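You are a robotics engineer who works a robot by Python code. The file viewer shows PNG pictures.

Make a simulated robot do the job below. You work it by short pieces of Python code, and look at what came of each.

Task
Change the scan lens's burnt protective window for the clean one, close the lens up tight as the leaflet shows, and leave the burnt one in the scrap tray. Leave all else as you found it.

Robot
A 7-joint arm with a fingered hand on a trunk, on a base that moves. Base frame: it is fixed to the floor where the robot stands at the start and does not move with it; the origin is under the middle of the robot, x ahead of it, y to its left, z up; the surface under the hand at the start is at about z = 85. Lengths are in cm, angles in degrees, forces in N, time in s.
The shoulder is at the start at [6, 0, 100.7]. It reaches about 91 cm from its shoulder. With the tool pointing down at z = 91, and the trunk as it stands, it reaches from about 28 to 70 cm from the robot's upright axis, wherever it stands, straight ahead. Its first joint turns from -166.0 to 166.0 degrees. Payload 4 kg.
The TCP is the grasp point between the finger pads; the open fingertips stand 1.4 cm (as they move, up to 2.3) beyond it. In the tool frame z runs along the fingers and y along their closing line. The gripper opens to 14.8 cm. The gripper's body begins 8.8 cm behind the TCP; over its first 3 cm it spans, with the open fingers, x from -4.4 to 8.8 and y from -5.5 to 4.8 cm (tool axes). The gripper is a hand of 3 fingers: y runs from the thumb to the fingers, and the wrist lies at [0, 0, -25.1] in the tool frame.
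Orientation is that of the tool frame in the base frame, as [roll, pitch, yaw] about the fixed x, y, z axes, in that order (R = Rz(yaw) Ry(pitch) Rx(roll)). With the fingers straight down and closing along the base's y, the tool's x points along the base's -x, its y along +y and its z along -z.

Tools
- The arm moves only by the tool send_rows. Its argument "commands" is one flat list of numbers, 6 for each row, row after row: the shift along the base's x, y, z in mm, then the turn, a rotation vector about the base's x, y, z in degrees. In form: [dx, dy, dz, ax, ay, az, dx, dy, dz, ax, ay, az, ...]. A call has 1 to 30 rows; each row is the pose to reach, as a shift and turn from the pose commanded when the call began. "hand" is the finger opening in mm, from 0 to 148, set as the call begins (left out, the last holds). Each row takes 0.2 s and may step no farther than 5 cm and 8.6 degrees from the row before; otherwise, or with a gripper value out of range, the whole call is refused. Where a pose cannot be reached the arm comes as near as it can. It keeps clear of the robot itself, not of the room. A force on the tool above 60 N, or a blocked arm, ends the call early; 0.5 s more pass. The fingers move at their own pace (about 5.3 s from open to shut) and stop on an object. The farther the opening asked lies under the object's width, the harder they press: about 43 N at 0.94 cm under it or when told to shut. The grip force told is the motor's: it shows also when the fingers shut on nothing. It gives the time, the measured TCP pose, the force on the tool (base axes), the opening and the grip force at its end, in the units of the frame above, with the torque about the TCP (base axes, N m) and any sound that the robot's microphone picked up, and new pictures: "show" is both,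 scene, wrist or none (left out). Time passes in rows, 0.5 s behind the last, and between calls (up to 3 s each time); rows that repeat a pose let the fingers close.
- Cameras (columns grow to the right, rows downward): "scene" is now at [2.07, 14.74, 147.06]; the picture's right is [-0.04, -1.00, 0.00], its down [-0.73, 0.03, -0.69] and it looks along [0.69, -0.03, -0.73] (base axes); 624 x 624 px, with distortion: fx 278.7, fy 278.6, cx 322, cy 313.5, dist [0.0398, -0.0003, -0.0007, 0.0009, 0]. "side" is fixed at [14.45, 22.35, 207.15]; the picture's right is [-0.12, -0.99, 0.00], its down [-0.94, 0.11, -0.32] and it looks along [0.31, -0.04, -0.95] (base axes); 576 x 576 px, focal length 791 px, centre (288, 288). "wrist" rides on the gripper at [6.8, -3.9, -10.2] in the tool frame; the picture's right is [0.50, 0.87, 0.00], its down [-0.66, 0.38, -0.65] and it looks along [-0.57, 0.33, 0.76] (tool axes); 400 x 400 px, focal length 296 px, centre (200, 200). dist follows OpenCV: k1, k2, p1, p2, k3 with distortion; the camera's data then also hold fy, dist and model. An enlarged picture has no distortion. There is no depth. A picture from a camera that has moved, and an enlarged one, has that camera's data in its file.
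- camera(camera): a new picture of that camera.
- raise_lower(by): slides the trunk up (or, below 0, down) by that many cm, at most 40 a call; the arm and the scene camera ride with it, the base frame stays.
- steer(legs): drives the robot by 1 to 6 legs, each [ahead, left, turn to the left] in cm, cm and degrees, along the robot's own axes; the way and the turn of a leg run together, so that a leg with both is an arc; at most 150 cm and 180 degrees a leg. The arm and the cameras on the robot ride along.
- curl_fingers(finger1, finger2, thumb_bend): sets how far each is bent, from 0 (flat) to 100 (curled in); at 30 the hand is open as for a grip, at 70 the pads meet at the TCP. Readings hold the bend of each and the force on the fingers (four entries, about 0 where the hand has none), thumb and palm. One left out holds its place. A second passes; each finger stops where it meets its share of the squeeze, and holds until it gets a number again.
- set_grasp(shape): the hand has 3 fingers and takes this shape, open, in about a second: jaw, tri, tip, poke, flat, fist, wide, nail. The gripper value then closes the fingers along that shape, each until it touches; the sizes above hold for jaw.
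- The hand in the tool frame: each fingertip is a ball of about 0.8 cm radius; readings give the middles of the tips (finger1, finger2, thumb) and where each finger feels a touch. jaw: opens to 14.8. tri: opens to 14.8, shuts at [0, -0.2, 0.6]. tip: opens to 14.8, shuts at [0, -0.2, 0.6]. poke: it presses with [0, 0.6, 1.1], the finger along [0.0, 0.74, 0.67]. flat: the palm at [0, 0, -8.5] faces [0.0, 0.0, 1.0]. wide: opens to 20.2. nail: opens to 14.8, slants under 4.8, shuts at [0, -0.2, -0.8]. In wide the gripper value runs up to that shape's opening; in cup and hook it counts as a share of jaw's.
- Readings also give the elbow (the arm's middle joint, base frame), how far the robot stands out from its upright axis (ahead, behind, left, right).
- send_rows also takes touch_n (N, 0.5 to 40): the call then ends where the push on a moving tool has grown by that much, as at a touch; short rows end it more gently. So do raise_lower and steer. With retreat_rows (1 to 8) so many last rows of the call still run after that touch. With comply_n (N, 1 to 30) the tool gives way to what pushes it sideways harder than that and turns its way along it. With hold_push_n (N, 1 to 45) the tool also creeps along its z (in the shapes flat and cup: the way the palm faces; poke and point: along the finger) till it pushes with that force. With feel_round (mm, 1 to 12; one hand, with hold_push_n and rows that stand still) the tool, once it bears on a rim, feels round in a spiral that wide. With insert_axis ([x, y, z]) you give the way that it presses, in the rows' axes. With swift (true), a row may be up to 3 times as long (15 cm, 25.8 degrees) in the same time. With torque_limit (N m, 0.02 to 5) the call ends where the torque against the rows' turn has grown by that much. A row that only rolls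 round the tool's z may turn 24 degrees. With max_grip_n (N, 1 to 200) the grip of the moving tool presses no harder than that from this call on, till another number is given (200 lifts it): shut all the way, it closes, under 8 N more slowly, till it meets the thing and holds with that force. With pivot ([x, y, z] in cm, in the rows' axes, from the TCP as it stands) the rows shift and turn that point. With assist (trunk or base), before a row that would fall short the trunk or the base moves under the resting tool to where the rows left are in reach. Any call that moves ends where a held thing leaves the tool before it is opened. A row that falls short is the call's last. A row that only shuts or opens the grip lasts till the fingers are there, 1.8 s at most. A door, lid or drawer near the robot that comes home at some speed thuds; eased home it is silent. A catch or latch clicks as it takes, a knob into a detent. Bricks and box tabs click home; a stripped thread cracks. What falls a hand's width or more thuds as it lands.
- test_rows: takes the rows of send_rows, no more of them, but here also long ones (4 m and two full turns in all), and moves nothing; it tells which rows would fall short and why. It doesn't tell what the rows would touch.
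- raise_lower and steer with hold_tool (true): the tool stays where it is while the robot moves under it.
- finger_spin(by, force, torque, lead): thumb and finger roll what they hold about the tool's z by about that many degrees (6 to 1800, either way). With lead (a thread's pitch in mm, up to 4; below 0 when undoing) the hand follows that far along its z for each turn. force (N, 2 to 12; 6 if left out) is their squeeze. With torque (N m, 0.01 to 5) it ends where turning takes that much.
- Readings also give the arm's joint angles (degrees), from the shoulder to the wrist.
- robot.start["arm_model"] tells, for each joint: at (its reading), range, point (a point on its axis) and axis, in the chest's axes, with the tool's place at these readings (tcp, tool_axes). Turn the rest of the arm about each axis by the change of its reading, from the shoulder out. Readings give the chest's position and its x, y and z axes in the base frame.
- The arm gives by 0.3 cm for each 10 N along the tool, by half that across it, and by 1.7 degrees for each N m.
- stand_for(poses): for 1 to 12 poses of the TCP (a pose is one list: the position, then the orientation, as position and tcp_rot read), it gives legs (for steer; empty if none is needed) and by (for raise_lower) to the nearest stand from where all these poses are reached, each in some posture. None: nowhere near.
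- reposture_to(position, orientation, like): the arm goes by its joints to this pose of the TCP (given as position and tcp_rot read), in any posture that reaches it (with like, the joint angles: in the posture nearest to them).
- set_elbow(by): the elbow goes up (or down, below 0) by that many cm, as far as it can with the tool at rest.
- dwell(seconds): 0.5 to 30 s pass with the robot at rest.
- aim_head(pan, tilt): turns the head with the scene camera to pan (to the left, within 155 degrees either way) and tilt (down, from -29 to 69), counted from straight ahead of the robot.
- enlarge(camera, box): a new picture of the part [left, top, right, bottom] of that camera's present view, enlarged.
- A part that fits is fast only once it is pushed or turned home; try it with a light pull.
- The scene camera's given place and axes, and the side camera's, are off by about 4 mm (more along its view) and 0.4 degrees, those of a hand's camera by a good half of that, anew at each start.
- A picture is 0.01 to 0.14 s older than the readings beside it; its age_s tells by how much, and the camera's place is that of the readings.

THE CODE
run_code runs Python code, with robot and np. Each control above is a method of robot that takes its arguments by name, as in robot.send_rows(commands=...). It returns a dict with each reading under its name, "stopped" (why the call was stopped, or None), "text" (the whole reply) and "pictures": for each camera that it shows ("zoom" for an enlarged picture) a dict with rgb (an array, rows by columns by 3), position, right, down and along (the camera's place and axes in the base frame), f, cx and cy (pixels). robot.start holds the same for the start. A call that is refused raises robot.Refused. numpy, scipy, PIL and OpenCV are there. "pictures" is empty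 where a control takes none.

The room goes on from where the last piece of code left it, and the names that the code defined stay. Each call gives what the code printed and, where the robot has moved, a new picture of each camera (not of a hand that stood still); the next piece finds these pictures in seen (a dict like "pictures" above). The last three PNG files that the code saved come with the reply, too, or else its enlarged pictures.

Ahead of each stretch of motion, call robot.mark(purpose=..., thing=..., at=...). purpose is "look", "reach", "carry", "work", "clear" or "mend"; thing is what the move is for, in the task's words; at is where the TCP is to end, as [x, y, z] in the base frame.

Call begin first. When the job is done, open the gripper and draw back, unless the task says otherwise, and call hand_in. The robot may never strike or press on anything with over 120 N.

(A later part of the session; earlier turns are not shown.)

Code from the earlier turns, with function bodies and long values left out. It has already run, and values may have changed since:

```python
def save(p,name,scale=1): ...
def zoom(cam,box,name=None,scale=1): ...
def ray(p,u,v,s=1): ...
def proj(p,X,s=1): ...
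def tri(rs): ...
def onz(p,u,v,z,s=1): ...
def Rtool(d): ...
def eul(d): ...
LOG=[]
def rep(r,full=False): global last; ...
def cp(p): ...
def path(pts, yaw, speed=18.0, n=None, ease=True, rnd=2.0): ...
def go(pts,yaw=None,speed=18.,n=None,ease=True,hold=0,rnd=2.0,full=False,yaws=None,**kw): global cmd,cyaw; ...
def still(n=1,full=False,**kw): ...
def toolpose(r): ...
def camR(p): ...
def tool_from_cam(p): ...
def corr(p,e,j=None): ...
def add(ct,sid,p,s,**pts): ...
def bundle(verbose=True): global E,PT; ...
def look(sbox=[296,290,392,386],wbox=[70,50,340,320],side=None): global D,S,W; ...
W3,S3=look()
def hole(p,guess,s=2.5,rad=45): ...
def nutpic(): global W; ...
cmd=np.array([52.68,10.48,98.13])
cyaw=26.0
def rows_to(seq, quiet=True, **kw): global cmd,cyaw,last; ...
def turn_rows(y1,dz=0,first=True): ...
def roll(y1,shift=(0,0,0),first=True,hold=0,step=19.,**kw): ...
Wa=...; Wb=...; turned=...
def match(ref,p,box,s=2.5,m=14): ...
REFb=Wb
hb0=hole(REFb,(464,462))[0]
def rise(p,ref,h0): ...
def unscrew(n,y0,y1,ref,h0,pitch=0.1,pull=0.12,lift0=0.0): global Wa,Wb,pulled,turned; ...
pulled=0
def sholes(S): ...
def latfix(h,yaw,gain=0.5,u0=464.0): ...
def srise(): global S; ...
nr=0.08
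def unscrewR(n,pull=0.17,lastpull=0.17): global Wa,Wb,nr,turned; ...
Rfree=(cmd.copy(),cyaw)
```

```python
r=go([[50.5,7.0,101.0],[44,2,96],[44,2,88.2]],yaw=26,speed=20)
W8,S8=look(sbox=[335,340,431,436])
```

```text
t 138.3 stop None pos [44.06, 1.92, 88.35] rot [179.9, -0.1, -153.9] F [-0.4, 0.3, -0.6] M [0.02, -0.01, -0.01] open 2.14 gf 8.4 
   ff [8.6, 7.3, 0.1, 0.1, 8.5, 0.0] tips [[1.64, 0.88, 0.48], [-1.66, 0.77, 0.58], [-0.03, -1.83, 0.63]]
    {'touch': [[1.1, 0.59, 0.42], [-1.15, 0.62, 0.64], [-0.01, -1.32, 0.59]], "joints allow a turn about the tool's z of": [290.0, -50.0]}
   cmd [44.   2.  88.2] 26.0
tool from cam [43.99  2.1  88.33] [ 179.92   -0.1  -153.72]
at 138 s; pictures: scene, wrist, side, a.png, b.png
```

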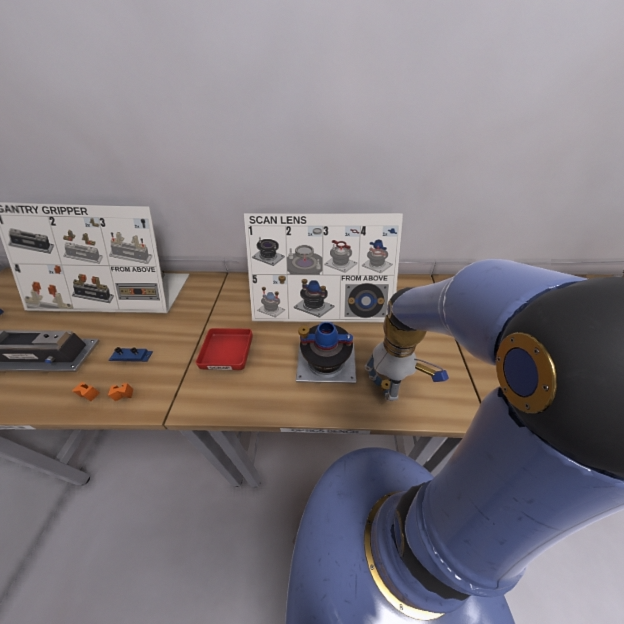

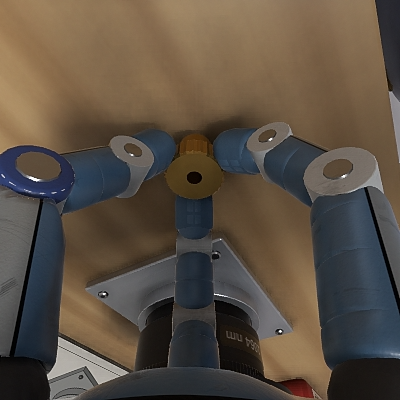

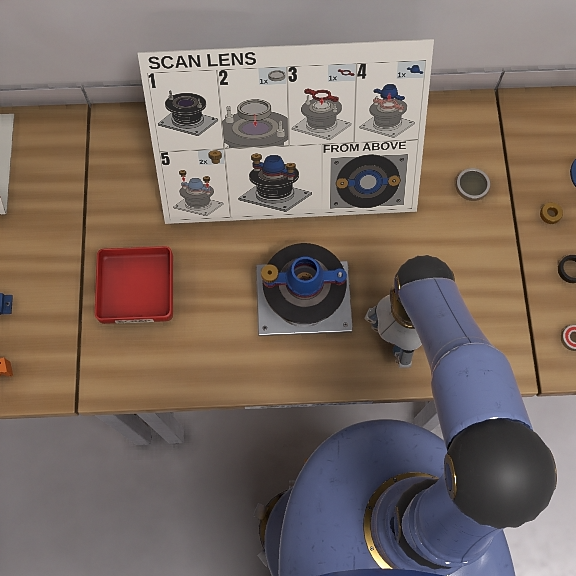

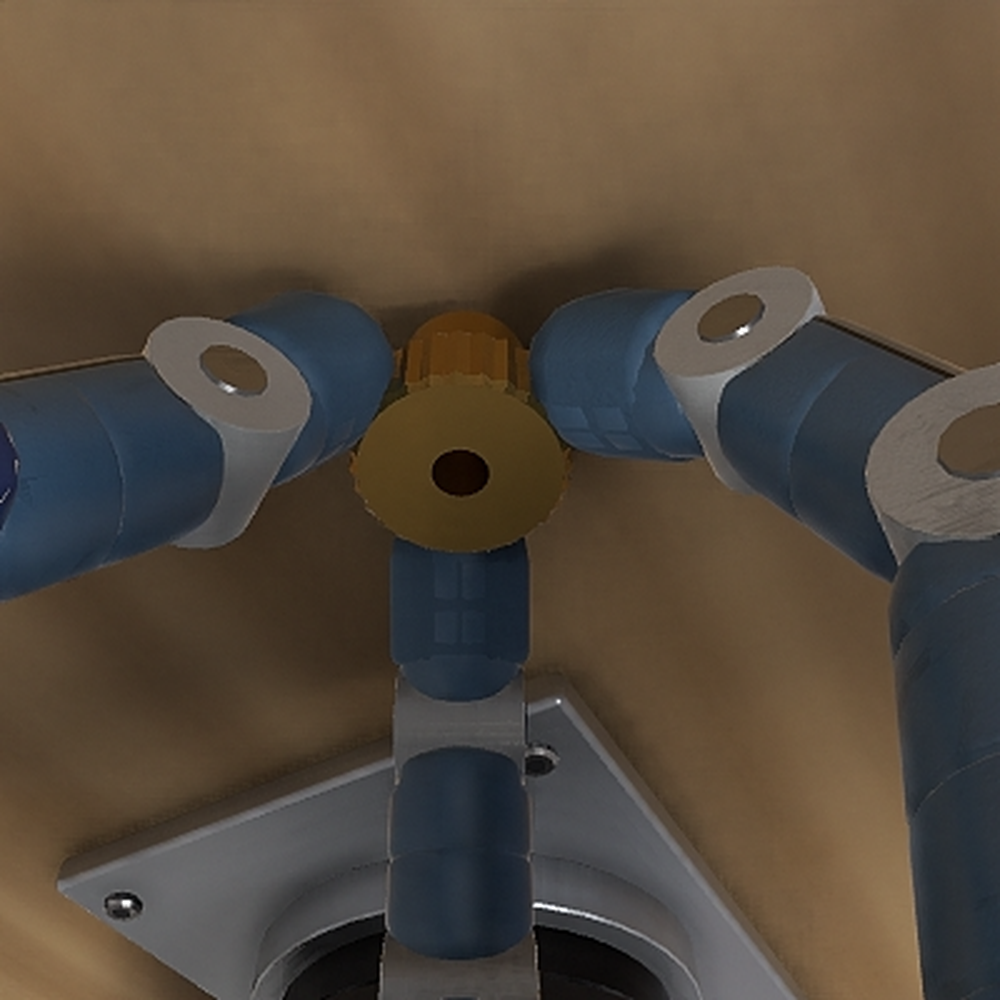

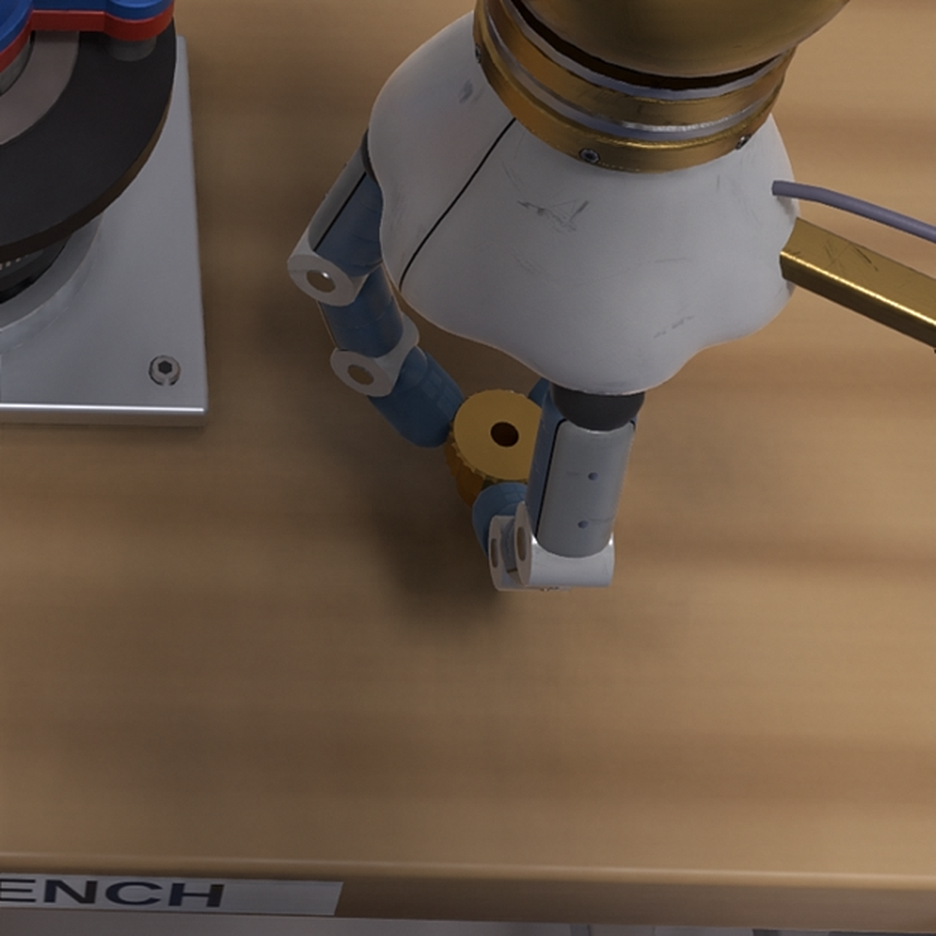

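```python
def resync(xy=False):
    global cmd
    p=robot.camera(camera='wrist')['pictures']['wrist'];t,R=tool_from_cam(p)
    e=(t+[0,-0.1,0]+np.array(last['position']))/2
    if xy: cmd=e
    else: cmd[2]=e[2]
    print('resync',e,'->',cmd)
def touchdown(d,step=0.12,touch=2.0,**kw):
    n=int(np.ceil(d/step));r=go(cmd+[0,0,-d],n=n,ease=False,touch_n=touch,**kw)
    if r['stopped']: resync()
    return r
r=touchdown(1.8)
W9,S9=look(sbox=[335,340,431,436])
```

```text
t 141.1 stop stopped in row 11: the force on the tool changed by as much as was asked; the commanded pose now lies on the row's line, as far along as the tool got pos [43.96, 1.97, 87.36] rot [-180.0, 0.0, -153.9] F [0.5, -0.1, 0.5] M [0.0, 0.0, 0.02] open 2.12 gf 9.0 
   ff [8.3, 7.8, 0.1, 0.1, 8.5, 0.0] tips [[1.58, 0.9, 0.64], [-1.6, 0.9, 0.55], [-0.03, -1.83, 0.63]]
    {'touch': [[1.06, 0.62, 0.58], [-1.09, 0.64, 0.53], [0.0, -1.32, 0.6]], "joints allow a turn about the tool's z of": [290.0, -50.0], 'stopped in row 11': "the force on the tool changed by as much as was asked; the commanded pose now lies on the row's line, as far along as the tool got"}
   cmd [44.   2.  86.4] 26.0
!!! STOPPED: cmd must be resynced: stopped in row 11: the force on the tool changed by as much as was asked; the commanded pose now lies on the row's line, as far along as the tool got
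resync [44.    2.04 87.36] -> [44.    2.   87.36]
tool from cam [44.05  2.2  87.36] [-179.99   -0.06 -153.8 ]
at 141 s; pictures: scene, wrist, side, a.png, b.png
```

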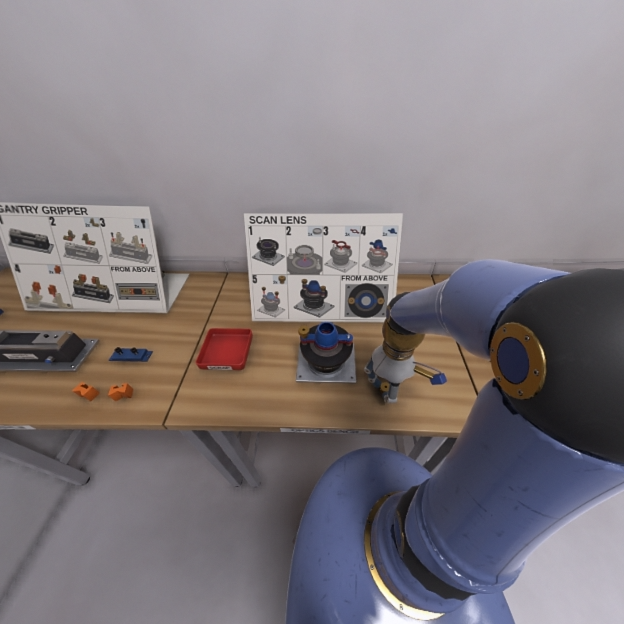

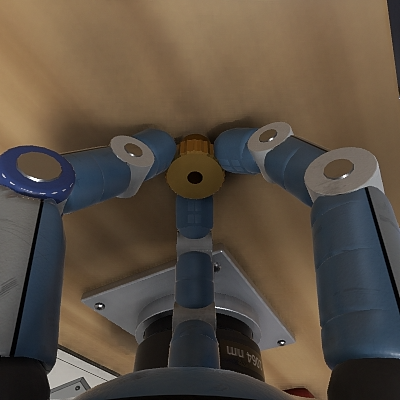

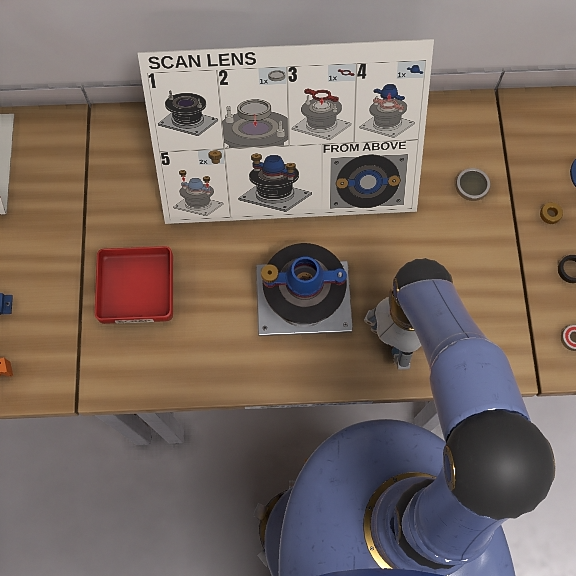

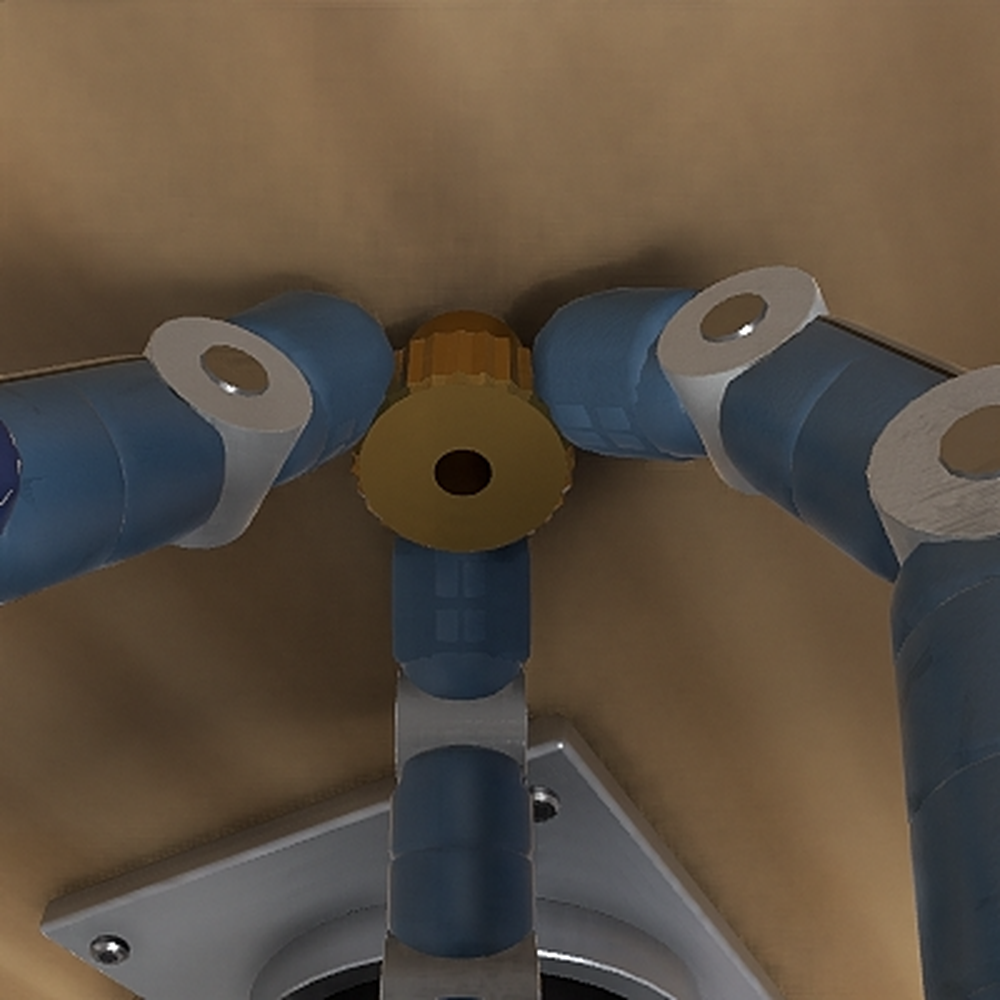

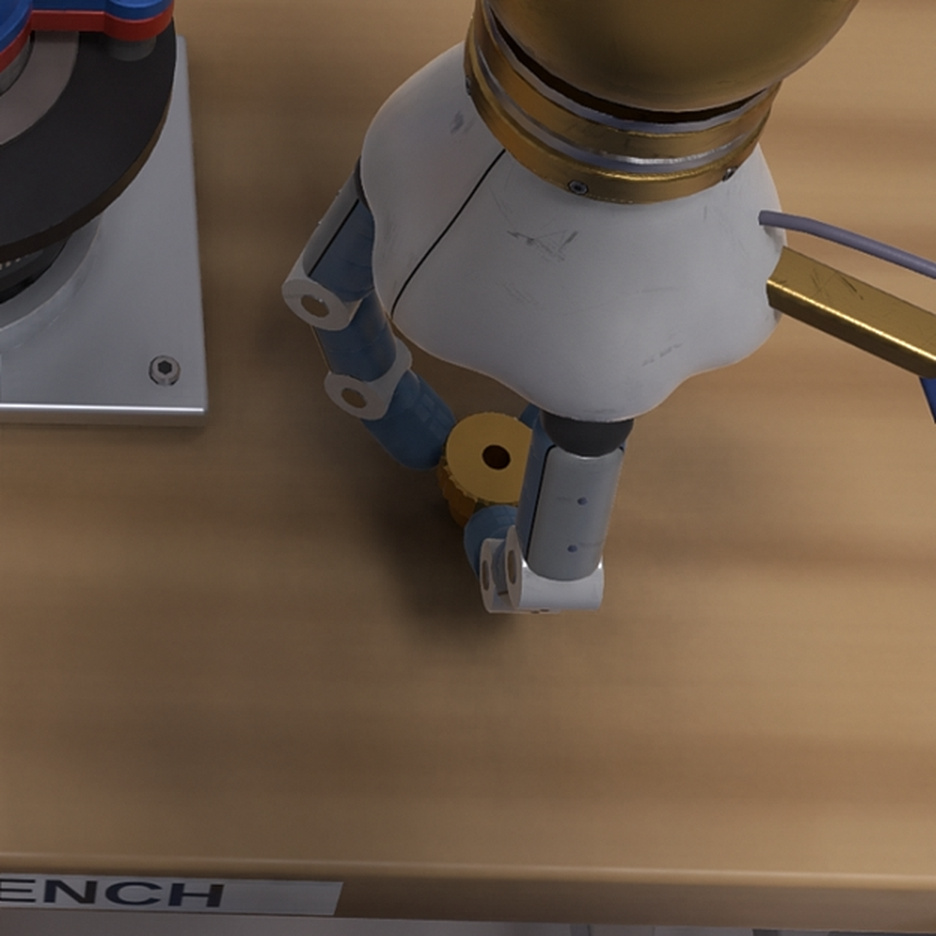

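```python
parkR=(cmd.copy(),cyaw)
robot.mark(purpose='clear',thing='right thumb nut',at=[44,2,92])
r=still(1,hand=36)
W10=zoom('wrist',[70,50,340,320]);print('parked hole',hole(W10,(464,470)))
robot.mark(purpose='reach',thing='left thumb nut of the scan lens',at=[53.37,20.8,98.25])
r=go([[44,2,93],[47,9,102.5],[53.37,20.8,102.5],[53.37,20.8,98.3]],yaw=36,speed=20)
W11,S11=look(sbox=[270,290,366,386]);print(hole(W11,(464,466)))
```

```text
t 142.2 stop None pos [43.96, 1.98, 87.33] rot [-180.0, 0.0, -153.9] F [1.2, 0.0, 0.0] M [-0.02, 0.02, -0.03] open 3.51 gf 0.1 
   ff [0.0, 0.1, 0.1, 0.0, 0.0, 0.1] tips [[2.36, 1.29, 0.58], [-2.15, 1.18, 0.58], [0.02, -2.63, 0.7]]
    {'mean force': [-0.02, -0.18, 0.65], "joints allow a turn about the tool's z of": [290.0, -50.0]}
parked hole (array([463.09, 473.98]), np.int64(336))
t 145.2 stop None pos [53.39, 20.8, 98.17] rot [179.9, -0.2, -144.2] F [0.4, 0.8, 0.0] M [-0.01, 0.02, -0.02] open 3.53 gf 0.0 
   ff [0.0, 0.1, 0.0, 0.0, 0.1, 0.0] tips [[2.36, 1.29, 0.58], [-2.27, 1.35, 0.63], [0.02, -2.63, 0.7]]
    {"joints allow a turn about the tool's z of": [280.0, -80.0]}
   cmd [53.37 20.8  98.3 ] 36.0
tool from cam [53.51 20.97 98.28] [-179.9    -0.08 -144.16]
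(array([469.48, 466.61]), np.int64(348))
at 145 s; pictures: scene, wrist, side, a.png, b.png
```

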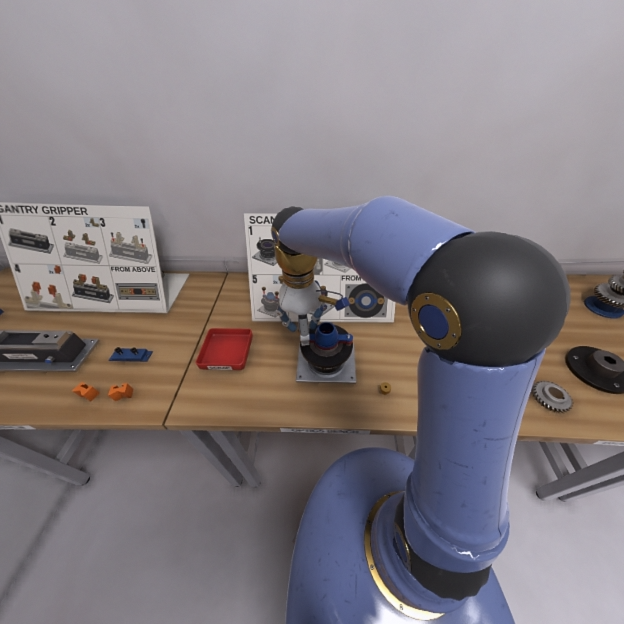

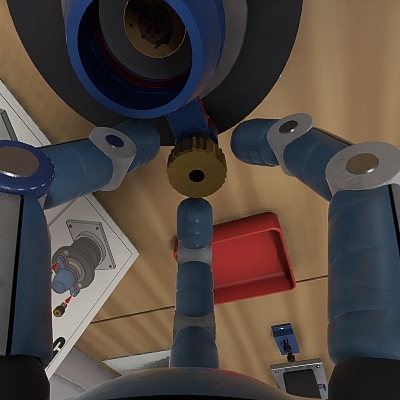

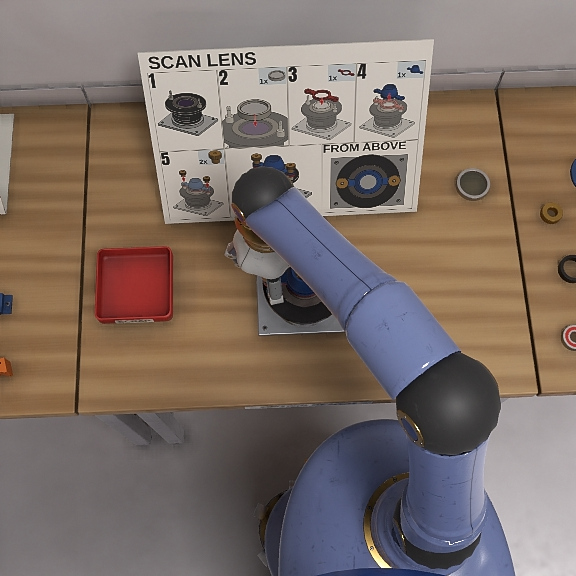

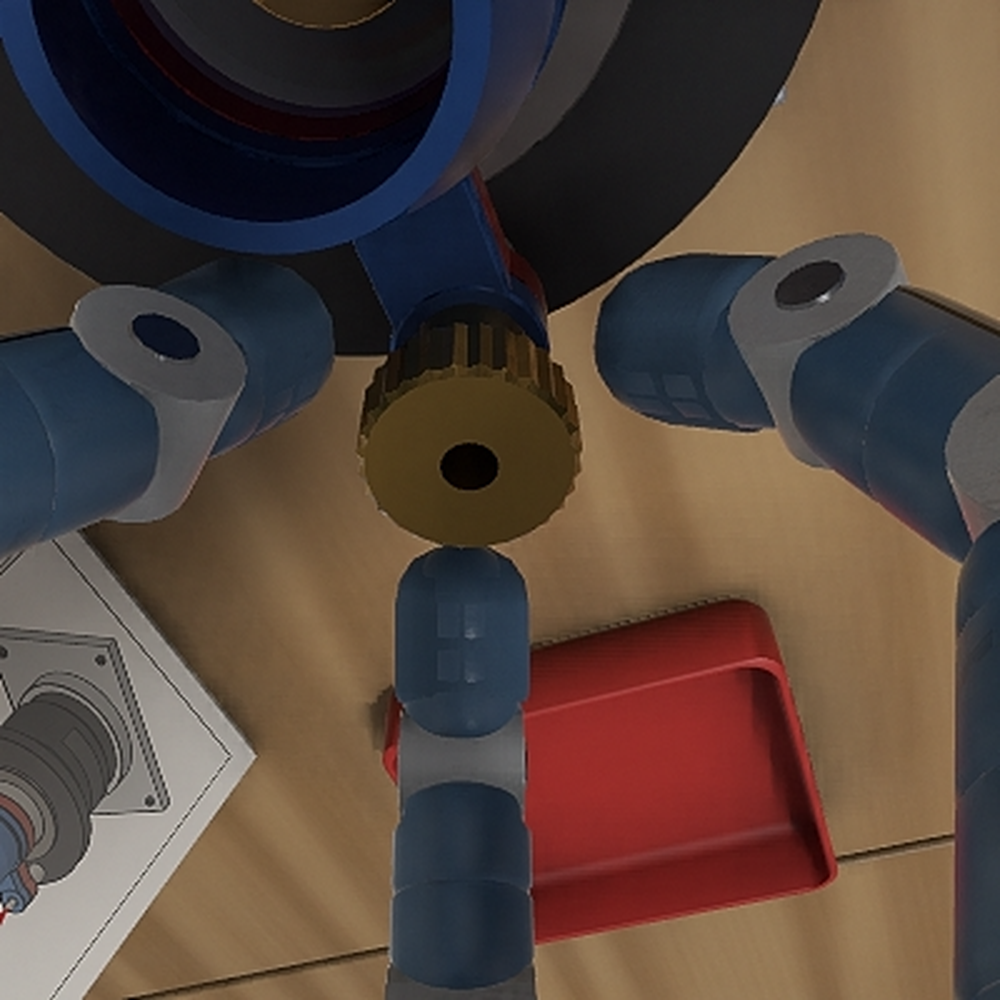

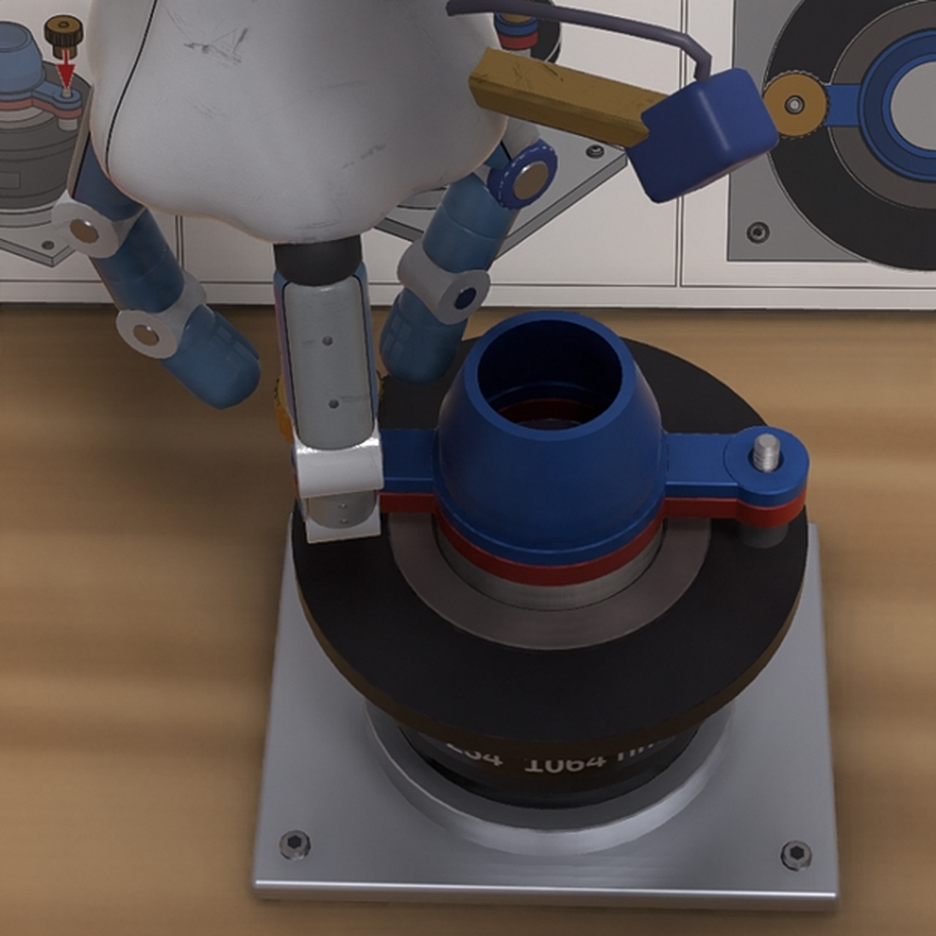

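```python
robot.mark(purpose='work',thing='left thumb nut (unscrew)',at=[53.35,20.8,98.8])
r=roll(42,shift=(-0.03,0.015,0),hand=0,max_grip_n=16)
r=roll(81,first=False,shift=(0,0,0.01));turned=45
def sriseL(g):
    global S
    S=zoom('scene',[296,290,392,386]);a=hole(S,(75.9,387.15-27*g),1.5,22)[0]
    d=match(S3,S,(500,820,580,890),s=1.5,m=5)
    return (387.15-(a[1]-d[1]))/27.2
h=nutpic();nl=sriseL(0);print(h,nl,r['fingertips'])
def unscrewL(n):
    global turned,nl,Wb,Wa,pulled
    h=nutpic()
    for i in range(n):
        ex=turned/3600;half=25+10*ex;y1=56+half;y0=56-half
        r=roll(y0,shift=latfix(h,cyaw,0.35)+[0,0,-pulled],hand=33);pulled=0
        h=nutpic();Wa=W;print('      open hole',h)
        if r['stopped'] or max(r['finger forces'])>3: break
        st=y1-cyaw;pulled=0.2 if turned+st>1430 else 0
        r=roll(y1,shift=latfix(h,cyaw,0.25)+[0,0,pulled+0.1*st/360],hand=0,max_grip_n=12);turned+=st
        h=nutpic();Wb=W;nl=sriseL(turned/3600);print('      turned',round(turned),'hole',h,'rise',round(nl,3),'z',round(cmd[2],3))
        if r['stopped'] or (pulled and r['contact_force'][2]>-1.8 and nl>0.47) or 'sound' in r['text'] or nl<turned/3600-0.06: print('free?');break
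    save(W,'a.png',2.5);save(S,'b.png',1.5)
pulled=0
unscrewL(5)
```

```text
t147.3 pos[53.46, 20.84, 98.12] yaw-138.3 F[-0.6, -0.9, -0.6] M[-0.02, 0.01, -0.06] op1.97 ff[14.8, 14.5, 15.9]  
t148.6 pos[53.31, 20.89, 98.11] yaw-98.9 F[-2.4, 2.1, 0.5] M[0.03, 0.0, -0.02] op1.98 ff[15.1, 15.4, 15.0]  
[473.96 471.74] 0.012830332938545507 [[1.64, 1.0, 0.54], [-1.4, 0.89, 0.54], [-0.02, -1.71, 0.62]]
t151.2 pos[53.29, 20.85, 98.15] yaw-149.1 F[-1.0, -0.3, -0.3] M[0.02, -0.01, -0.01] op3.19 ff[0.0, 0.0, 0.1]  
      open hole [465.71 468.57]
t153.1 pos[53.28, 20.84, 98.14] yaw-98.8 F[1.1, -0.5, 0.0] M[0.01, -0.01, -0.02] op1.97 ff[10.8, 9.8, 11.1]  
      turned 95 hole [470.11 474.07] rise 0.018 z 98.324
t155.2 pos[53.47, 20.89, 98.22] yaw-149.3 F[0.9, -0.3, -0.1] M[-0.02, -0.02, 0.0] op3.32 ff[0.0, 0.0, 0.1]  
      open hole [463.08 466.18]
t157.3 pos[53.17, 20.82, 98.28] yaw-98.5 F[-1.3, 0.0, 0.0] M[-0.01, -0.02, -0.04] op2.31 ff[8.9, 7.2, 7.4]  
      turned 146 hole [460.55 468.93] rise 0.042 z 98.338
t159.1 pos[53.26, 20.97, 98.36] yaw-149.7 F[-1.0, 0.1, 0.4] M[-0.01, 0.01, -0.01] op3.27 ff[0.0, 0.1, 0.0]  
      open hole [454.82 461.79]
t161.2 pos[53.25, 20.83, 98.25] yaw-98.2 F[-2.6, -0.6, -0.2] M[0.0, 0.04, -0.03] op2.15 ff[11.6, 11.7, 10.0]  
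      turned 197 hole [465.62 468.69] rise 0.041 z 98.352
t163.2 pos[53.29, 20.85, 98.29] yaw-149.8 F[-0.1, 0.7, 0.3] M[-0.03, 0.01, 0.01] op3.27 ff[0.1, 0.0, 0.0]  
      open hole [460.44 465.01]
t165.1 pos[53.24, 20.84, 98.23] yaw-98.1 F[-1.0, -0.2, -0.1] M[-0.01, 0.02, -0.01] op2.23 ff[10.3, 9.6, 10.0]  
      turned 248 hole [465.91 470.59] rise 0.06 z 98.366
t167.2 pos[53.42, 20.95, 98.23] yaw-149.7 F[0.1, -0.3, -0.1] M[0.0, 0.01, -0.02] op3.24 ff[0.1, 0.1, 0.0]  
      open hole [466.11 466.17]
t169.1 pos[53.3, 20.87, 98.18] yaw-98.2 F[-0.8, 1.3, 0.5] M[0.02, 0.01, -0.02] op2.29 ff[9.7, 10.4, 9.5]  
      turned 299 hole [465.92 473.22] rise 0.083 z 98.381
at 169 s; pictures: scene, wrist, side, a.png, b.png
```

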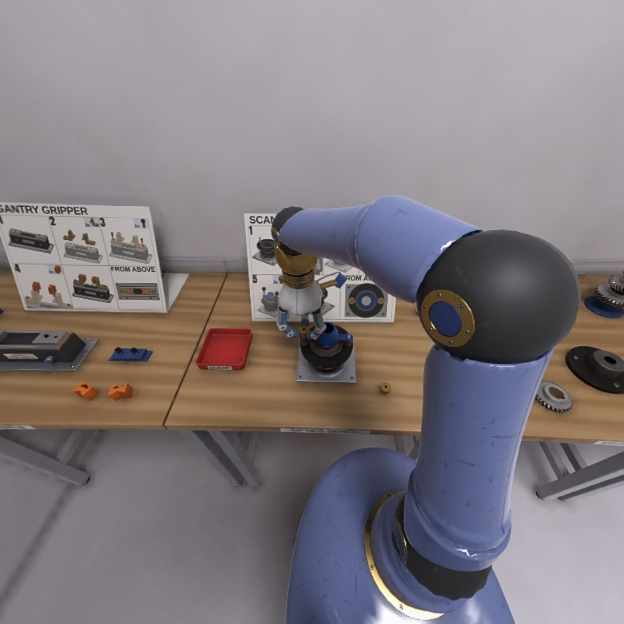

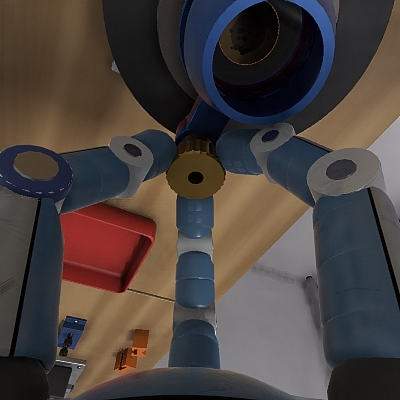

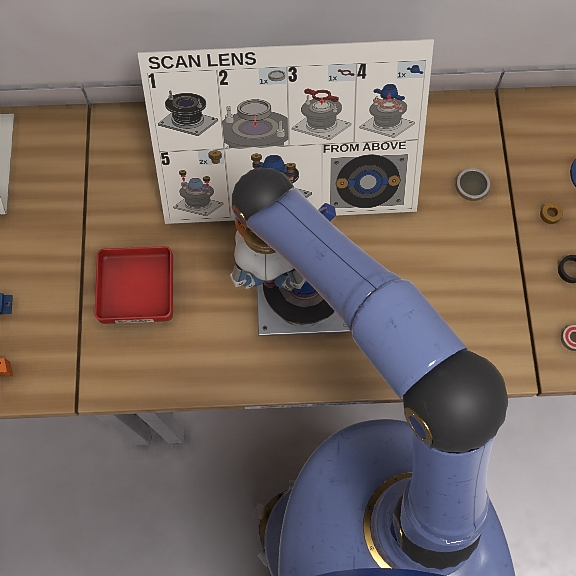

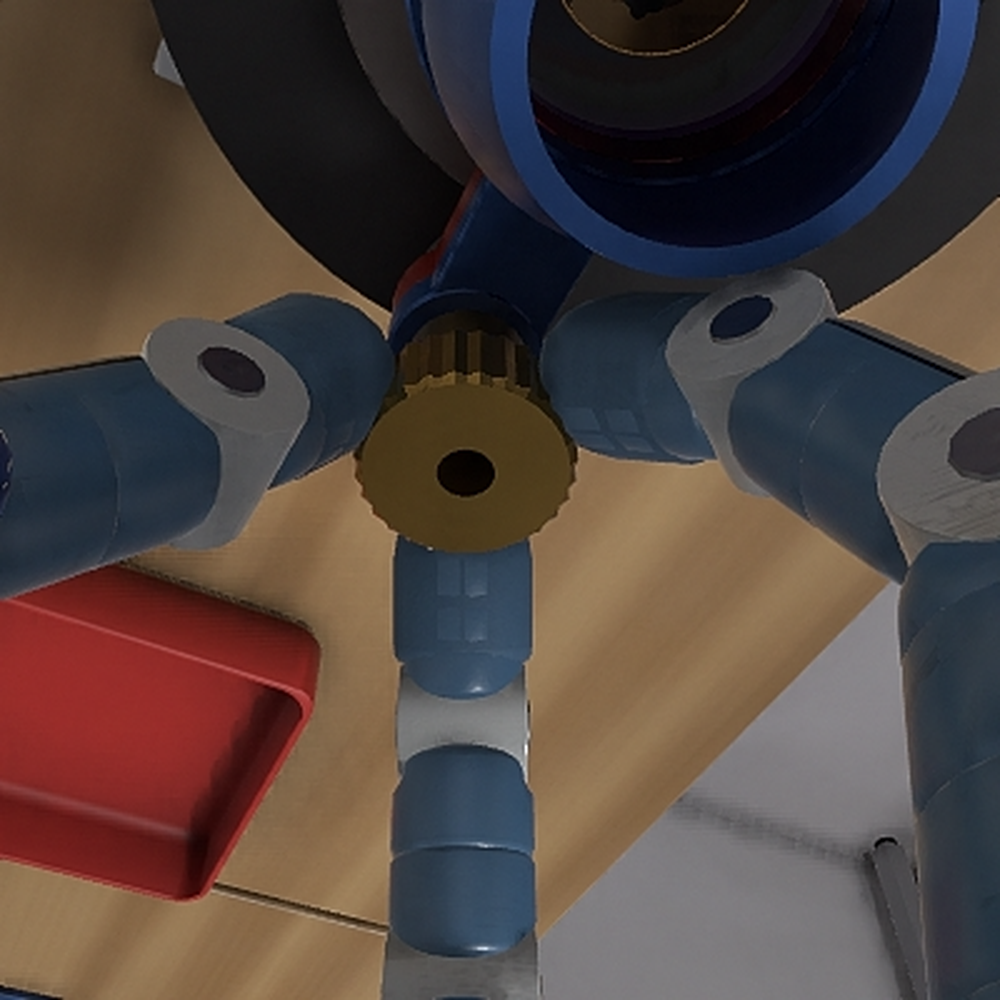

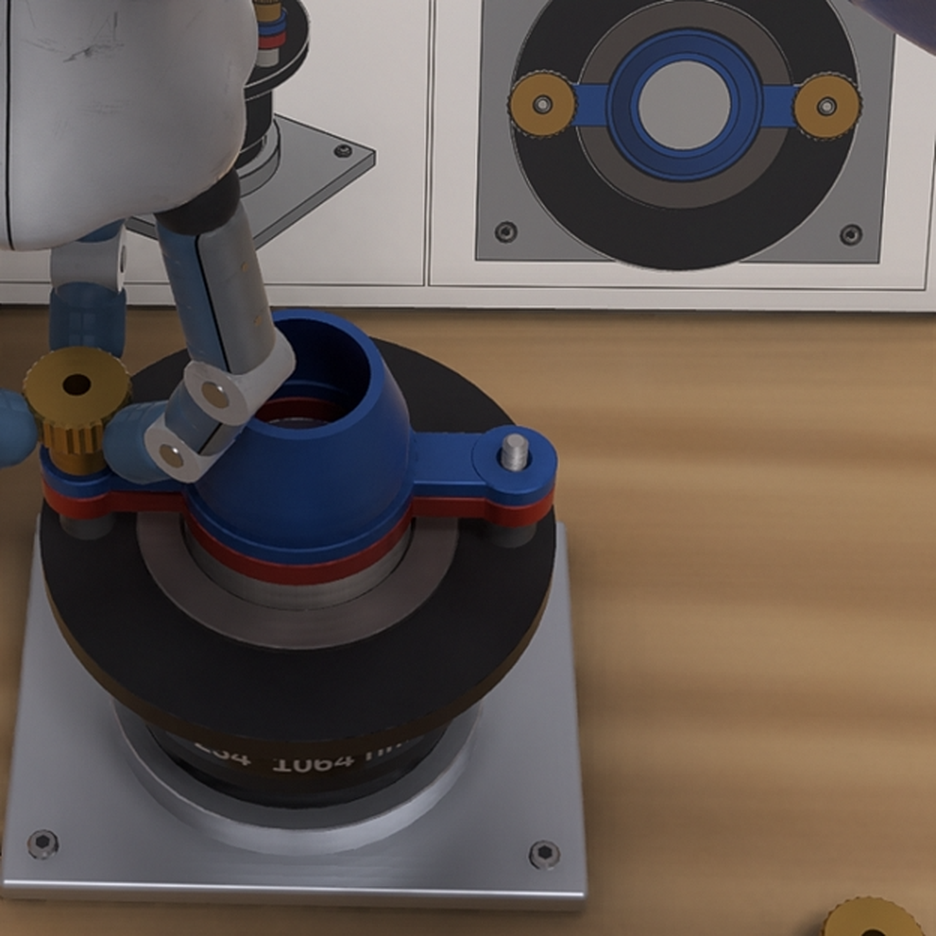

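```python
unscrewL(25)
```

```text
t171.1 pos[53.33, 20.89, 98.21] yaw-149.9 F[0.0, 0.3, 0.0] M[-0.02, -0.01, 0.01] op3.25 ff[0.1, 0.1, 0.0]  
      open hole [462.2  469.83]
t173.0 pos[53.31, 20.88, 98.19] yaw-97.8 F[-3.0, 0.1, -0.3] M[-0.01, 0.03, -0.01] op2.2 ff[11.2, 10.5, 8.0]  
      turned 351 hole [466.26 473.14] rise 0.093 z 98.395
t175.0 pos[53.26, 20.87, 98.43] yaw-150.1 F[0.7, -0.1, 0.3] M[0.0, 0.02, 0.02] op3.15 ff[0.0, 0.0, 0.1]  
      open hole [466.62 461.59]
t177.1 pos[53.4, 20.71, 98.45] yaw-98.0 F[-0.6, 1.0, 0.6] M[0.01, 0.04, -0.02] op2.02 ff[11.4, 9.8, 10.6]  
      turned 403 hole [471.4  471.15] rise 0.105 z 98.409
t179.2 pos[53.28, 20.83, 98.33] yaw-150.3 F[0.3, -0.1, 1.0] M[0.0, 0.02, 0.0] op3.26 ff[0.0, 0.1, 0.1]  
      open hole [455.77 468.4 ]
t181.8 pos[53.31, 20.79, 98.33] yaw-98.0 F[-1.7, 2.2, -1.6] M[0.01, 0.0, -0.01] op2.22 ff[9.9, 11.1, 9.4]  
      turned 455 hole [465.49 471.28] rise 0.127 z 98.424
t184.0 pos[53.37, 20.66, 98.47] yaw-150.3 F[-0.2, 0.5, 0.2] M[0.02, 0.0, 0.02] op3.41 ff[0.1, 0.0, 0.1]  
      open hole [463.97 465.2 ]
t186.1 pos[53.4, 20.66, 98.47] yaw-97.7 F[-0.6, 0.4, -0.1] M[-0.03, -0.02, -0.04] op2.16 ff[10.4, 10.1, 10.5]  
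      turned 507 hole [470.98 469.62] rise 0.135 z 98.438
t188.3 pos[53.31, 20.69, 98.44] yaw-150.6 F[0.5, -0.6, 0.0] M[0.0, 0.0, -0.01] op3.24 ff[0.0, 0.0, 0.0]  
      open hole [466.87 472.96]
t190.2 pos[53.31, 20.71, 98.43] yaw-97.5 F[2.8, -1.1, -0.3] M[-0.02, -0.04, -0.03] op2.09 ff[9.3, 8.6, 11.1]  
      turned 560 hole [465.5  475.13] rise 0.149 z 98.453
t192.7 pos[53.25, 20.77, 98.4] yaw-150.6 F[0.3, -0.4, 0.5] M[0.02, -0.01, 0.02] op3.28 ff[0.0, 0.0, 0.0]  
      open hole [463.45 468.28]
t194.7 pos[53.23, 20.73, 98.39] yaw-97.5 F[0.6, 2.2, 0.8] M[0.02, -0.05, -0.04] op2.15 ff[9.1, 9.0, 9.7]  
      turned 613 hole [464.8  472.71] rise 0.181 z 98.468
t197.3 pos[53.39, 20.85, 98.37] yaw-150.7 F[-0.4, -0.5, 0.4] M[0.03, 0.0, 0.06] op3.23 ff[0.0, 0.0, 0.1]  
      open hole [465.32 477.52]
t200.0 pos[53.38, 20.88, 98.4] yaw-97.6 F[-0.7, -2.3, -3.9] M[-0.04, -0.03, 0.01] op2.07 ff[9.0, 7.2, 8.0]  
      turned 667 hole [465.5  476.25] rise 0.19 z 98.483
t202.1 pos[53.25, 20.87, 98.62] yaw-150.8 F[-0.4, 0.8, -0.3] M[0.02, 0.01, 0.04] op3.33 ff[0.0, 0.0, 0.1]  
      open hole [459.92 464.67]
t204.1 pos[53.32, 20.77, 98.36] yaw-97.2 F[-0.7, 0.1, 0.2] M[0.0, -0.03, -0.05] op2.19 ff[9.9, 10.5, 10.2]  
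      turned 720 hole [466.39 475.08] rise 0.198 z 98.498
t206.8 pos[53.24, 20.82, 98.31] yaw-151.0 F[0.7, 0.0, -0.8] M[0.05, -0.02, -0.01] op3.25 ff[0.0, 0.0, 0.0]  
      open hole [461.54 471.85]
t208.9 pos[53.21, 20.78, 98.31] yaw-96.9 F[-1.0, -2.0, 0.6] M[-0.01, 0.05, -0.02] op2.11 ff[10.7, 9.6, 10.4]  
      turned 774 hole [464.93 475.99] rise 0.214 z 98.513
t211.0 pos[53.25, 20.83, 98.31] yaw-151.2 F[-0.4, 0.4, -0.5] M[0.01, -0.03, -0.03] op3.18 ff[0.2, 0.0, 0.0]  
      open hole [462.39 472.4 ]
t213.5 pos[53.2, 20.8, 98.33] yaw-96.7 F[-1.1, 1.9, -1.9] M[0.01, 0.01, -0.02] op2.08 ff[7.9, 7.4, 7.8]  
      turned 829 hole [464.82 474.48] rise 0.24 z 98.528
t215.7 pos[53.21, 20.8, 98.56] yaw-151.4 F[0.0, 0.6, 0.1] M[-0.03, -0.02, 0.0] op3.22 ff[0.1, 0.0, 0.0]  
      open hole [464.74 470.38]
t217.5 pos[53.2, 20.78, 98.51] yaw-96.6 F[-0.5, -0.3, -0.7] M[-0.02, -0.01, -0.02] op2.15 ff[10.0, 10.2, 9.9]  
      turned 883 hole [466.05 477.25] rise 0.252 z 98.543
t219.6 pos[53.22, 20.79, 98.59] yaw-151.7 F[-0.3, 0.5, 1.0] M[-0.02, 0.02, 0.01] op3.27 ff[0.0, 0.0, 0.1]  
      open hole [465.97 470.44]
t221.5 pos[53.22, 20.82, 98.54] yaw-96.3 F[-0.1, -0.7, 1.2] M[0.03, -0.01, -0.04] op2.02 ff[11.4, 11.6, 11.0]  
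      turned 938 hole [468.96 474.59] rise 0.261 z 98.558
t223.8 pos[53.26, 20.76, 98.6] yaw-151.6 F[0.1, 0.7, 0.4] M[0.01, -0.01, 0.02] op3.26 ff[0.1, 0.1, 0.1]  
      open hole [470.73 470.22]
t225.7 pos[53.23, 20.81, 98.59] yaw-96.2 F[-0.8, -0.3, 0.0] M[-0.01, 0.02, -0.03] op2.07 ff[10.3, 9.6, 9.6]  
      turned 994 hole [469.25 474.36] rise 0.276 z 98.573
t228.0 pos[53.15, 20.83, 98.44] yaw-151.9 F[-0.7, -0.9, -0.2] M[0.0, -0.01, -0.01] op3.34 ff[0.0, 0.0, 0.0]  
      open hole [467.8  475.37]
t229.9 pos[53.15, 20.87, 98.49] yaw-96.0 F[-0.5, -0.3, -0.5] M[-0.03, -0.06, -0.04] op2.22 ff[10.4, 9.2, 9.8]  
      turned 1049 hole [463.75 472.8 ] rise 0.296 z 98.589
t232.1 pos[53.31, 20.82, 98.68] yaw-151.9 F[-0.7, 0.2, 0.4] M[0.02, -0.05, 0.03] op3.22 ff[0.0, 0.0, 0.0]  
      open hole [461.88 461.69]
t234.0 pos[53.28, 20.77, 98.65] yaw-96.2 F[-0.9, 1.1, 0.9] M[0.0, -0.01, -0.04] op2.15 ff[11.6, 11.1, 11.4]  
      turned 1105 hole [463.69 467.45] rise 0.297 z 98.604
t236.1 pos[53.27, 20.77, 98.75] yaw-152.4 F[-0.2, 0.3, 0.5] M[0.02, 0.05, 0.02] op3.25 ff[0.0, 0.1, 0.0]  
      open hole [460.15 465.32]
t238.0 pos[53.29, 20.74, 98.7] yaw-95.9 F[-0.5, -0.3, 0.0] M[-0.05, -0.01, -0.01] op2.27 ff[10.3, 11.0, 10.4]  
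      turned 1161 hole [464.34 469.84] rise 0.311 z 98.62
t240.1 pos[53.31, 20.75, 98.73] yaw-152.7 F[1.0, -0.4, 0.3] M[0.01, 0.05, 0.0] op3.27 ff[0.0, 0.0, 0.1]  
      open hole [464.46 467.44]
t242.9 pos[53.27, 20.81, 98.66] yaw-96.1 F[1.4, -0.5, 2.7] M[0.02, -0.04, -0.01] op2.15 ff[7.8, 7.1, 9.8]  
      turned 1217 hole [463.17 472.05] rise 0.322 z 98.636
t245.0 pos[53.27, 20.85, 98.65] yaw-152.6 F[-0.6, -0.9, -0.9] M[-0.03, 0.0, 0.01] op3.2 ff[0.1, 0.1, 0.0]  
      open hole [460.55 470.19]
t247.5 pos[53.31, 20.83, 98.62] yaw-95.5 F[-0.7, 0.0, -0.2] M[0.02, 0.0, 0.0] op2.08 ff[10.4, 10.0, 11.8]  
      turned 1274 hole [466.52 474.92] rise 0.343 z 98.651
t249.8 pos[53.2, 20.77, 98.72] yaw-152.9 F[0.5, 0.5, 0.0] M[-0.01, 0.0, 0.02] op3.23 ff[0.1, 0.0, 0.0]  
      open hole [461.46 472.31]
t252.1 pos[53.23, 20.76, 98.71] yaw-95.6 F[0.1, -0.2, -0.3] M[-0.01, -0.01, -0.01] op2.21 ff[10.2, 10.3, 10.6]  
      turned 1331 hole [463.   472.63] rise 0.366 z 98.667
t254.5 pos[53.16, 20.82, 98.73] yaw-152.6 F[-0.7, -0.1, -0.6] M[0.0, -0.04, 0.01] op3.23 ff[0.0, 0.0, 0.0]  
      open hole [457.15 466.37]
t256.6 pos[53.16, 20.8, 98.72] yaw-95.2 F[-0.8, -1.7, -0.7] M[0.03, 0.02, -0.04] op2.16 ff[10.1, 10.3, 9.8]  
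      turned 1389 hole [463.04 466.26] rise 0.373 z 98.683
t258.9 pos[53.18, 20.81, 98.69] yaw-153.1 F[0.7, -0.9, 0.0] M[-0.01, -0.01, 0.03] op3.36 ff[0.0, 0.0, 0.2]  
      open hole [463.47 471.47]
t261.2 pos[53.36, 20.8, 98.68] yaw-95.2 F[0.4, -0.7, -5.9] M[-0.05, -0.01, -0.02] op2.15 ff[9.5, 9.6, 9.7]  
      turned 1446 hole [467.13 470.37] rise 0.393 z 98.899
t263.9 pos[53.31, 20.83, 98.65] yaw-153.0 F[0.4, 0.4, -0.1] M[0.03, -0.03, 0.03] op3.24 ff[0.1, 0.1, 0.0]  
      open hole [461.04 470.11]
t266.0 pos[53.32, 20.62, 98.99] yaw-94.7 F[-0.3, -0.6, -0.4] M[0.01, -0.02, 0.0] op2.19 ff[10.8, 9.8, 10.5]  
      turned 1504 hole [463.21 472.75] rise 0.615 z 98.915
free?
at 266 s; pictures: scene, wrist, side, a.png, b.png
```

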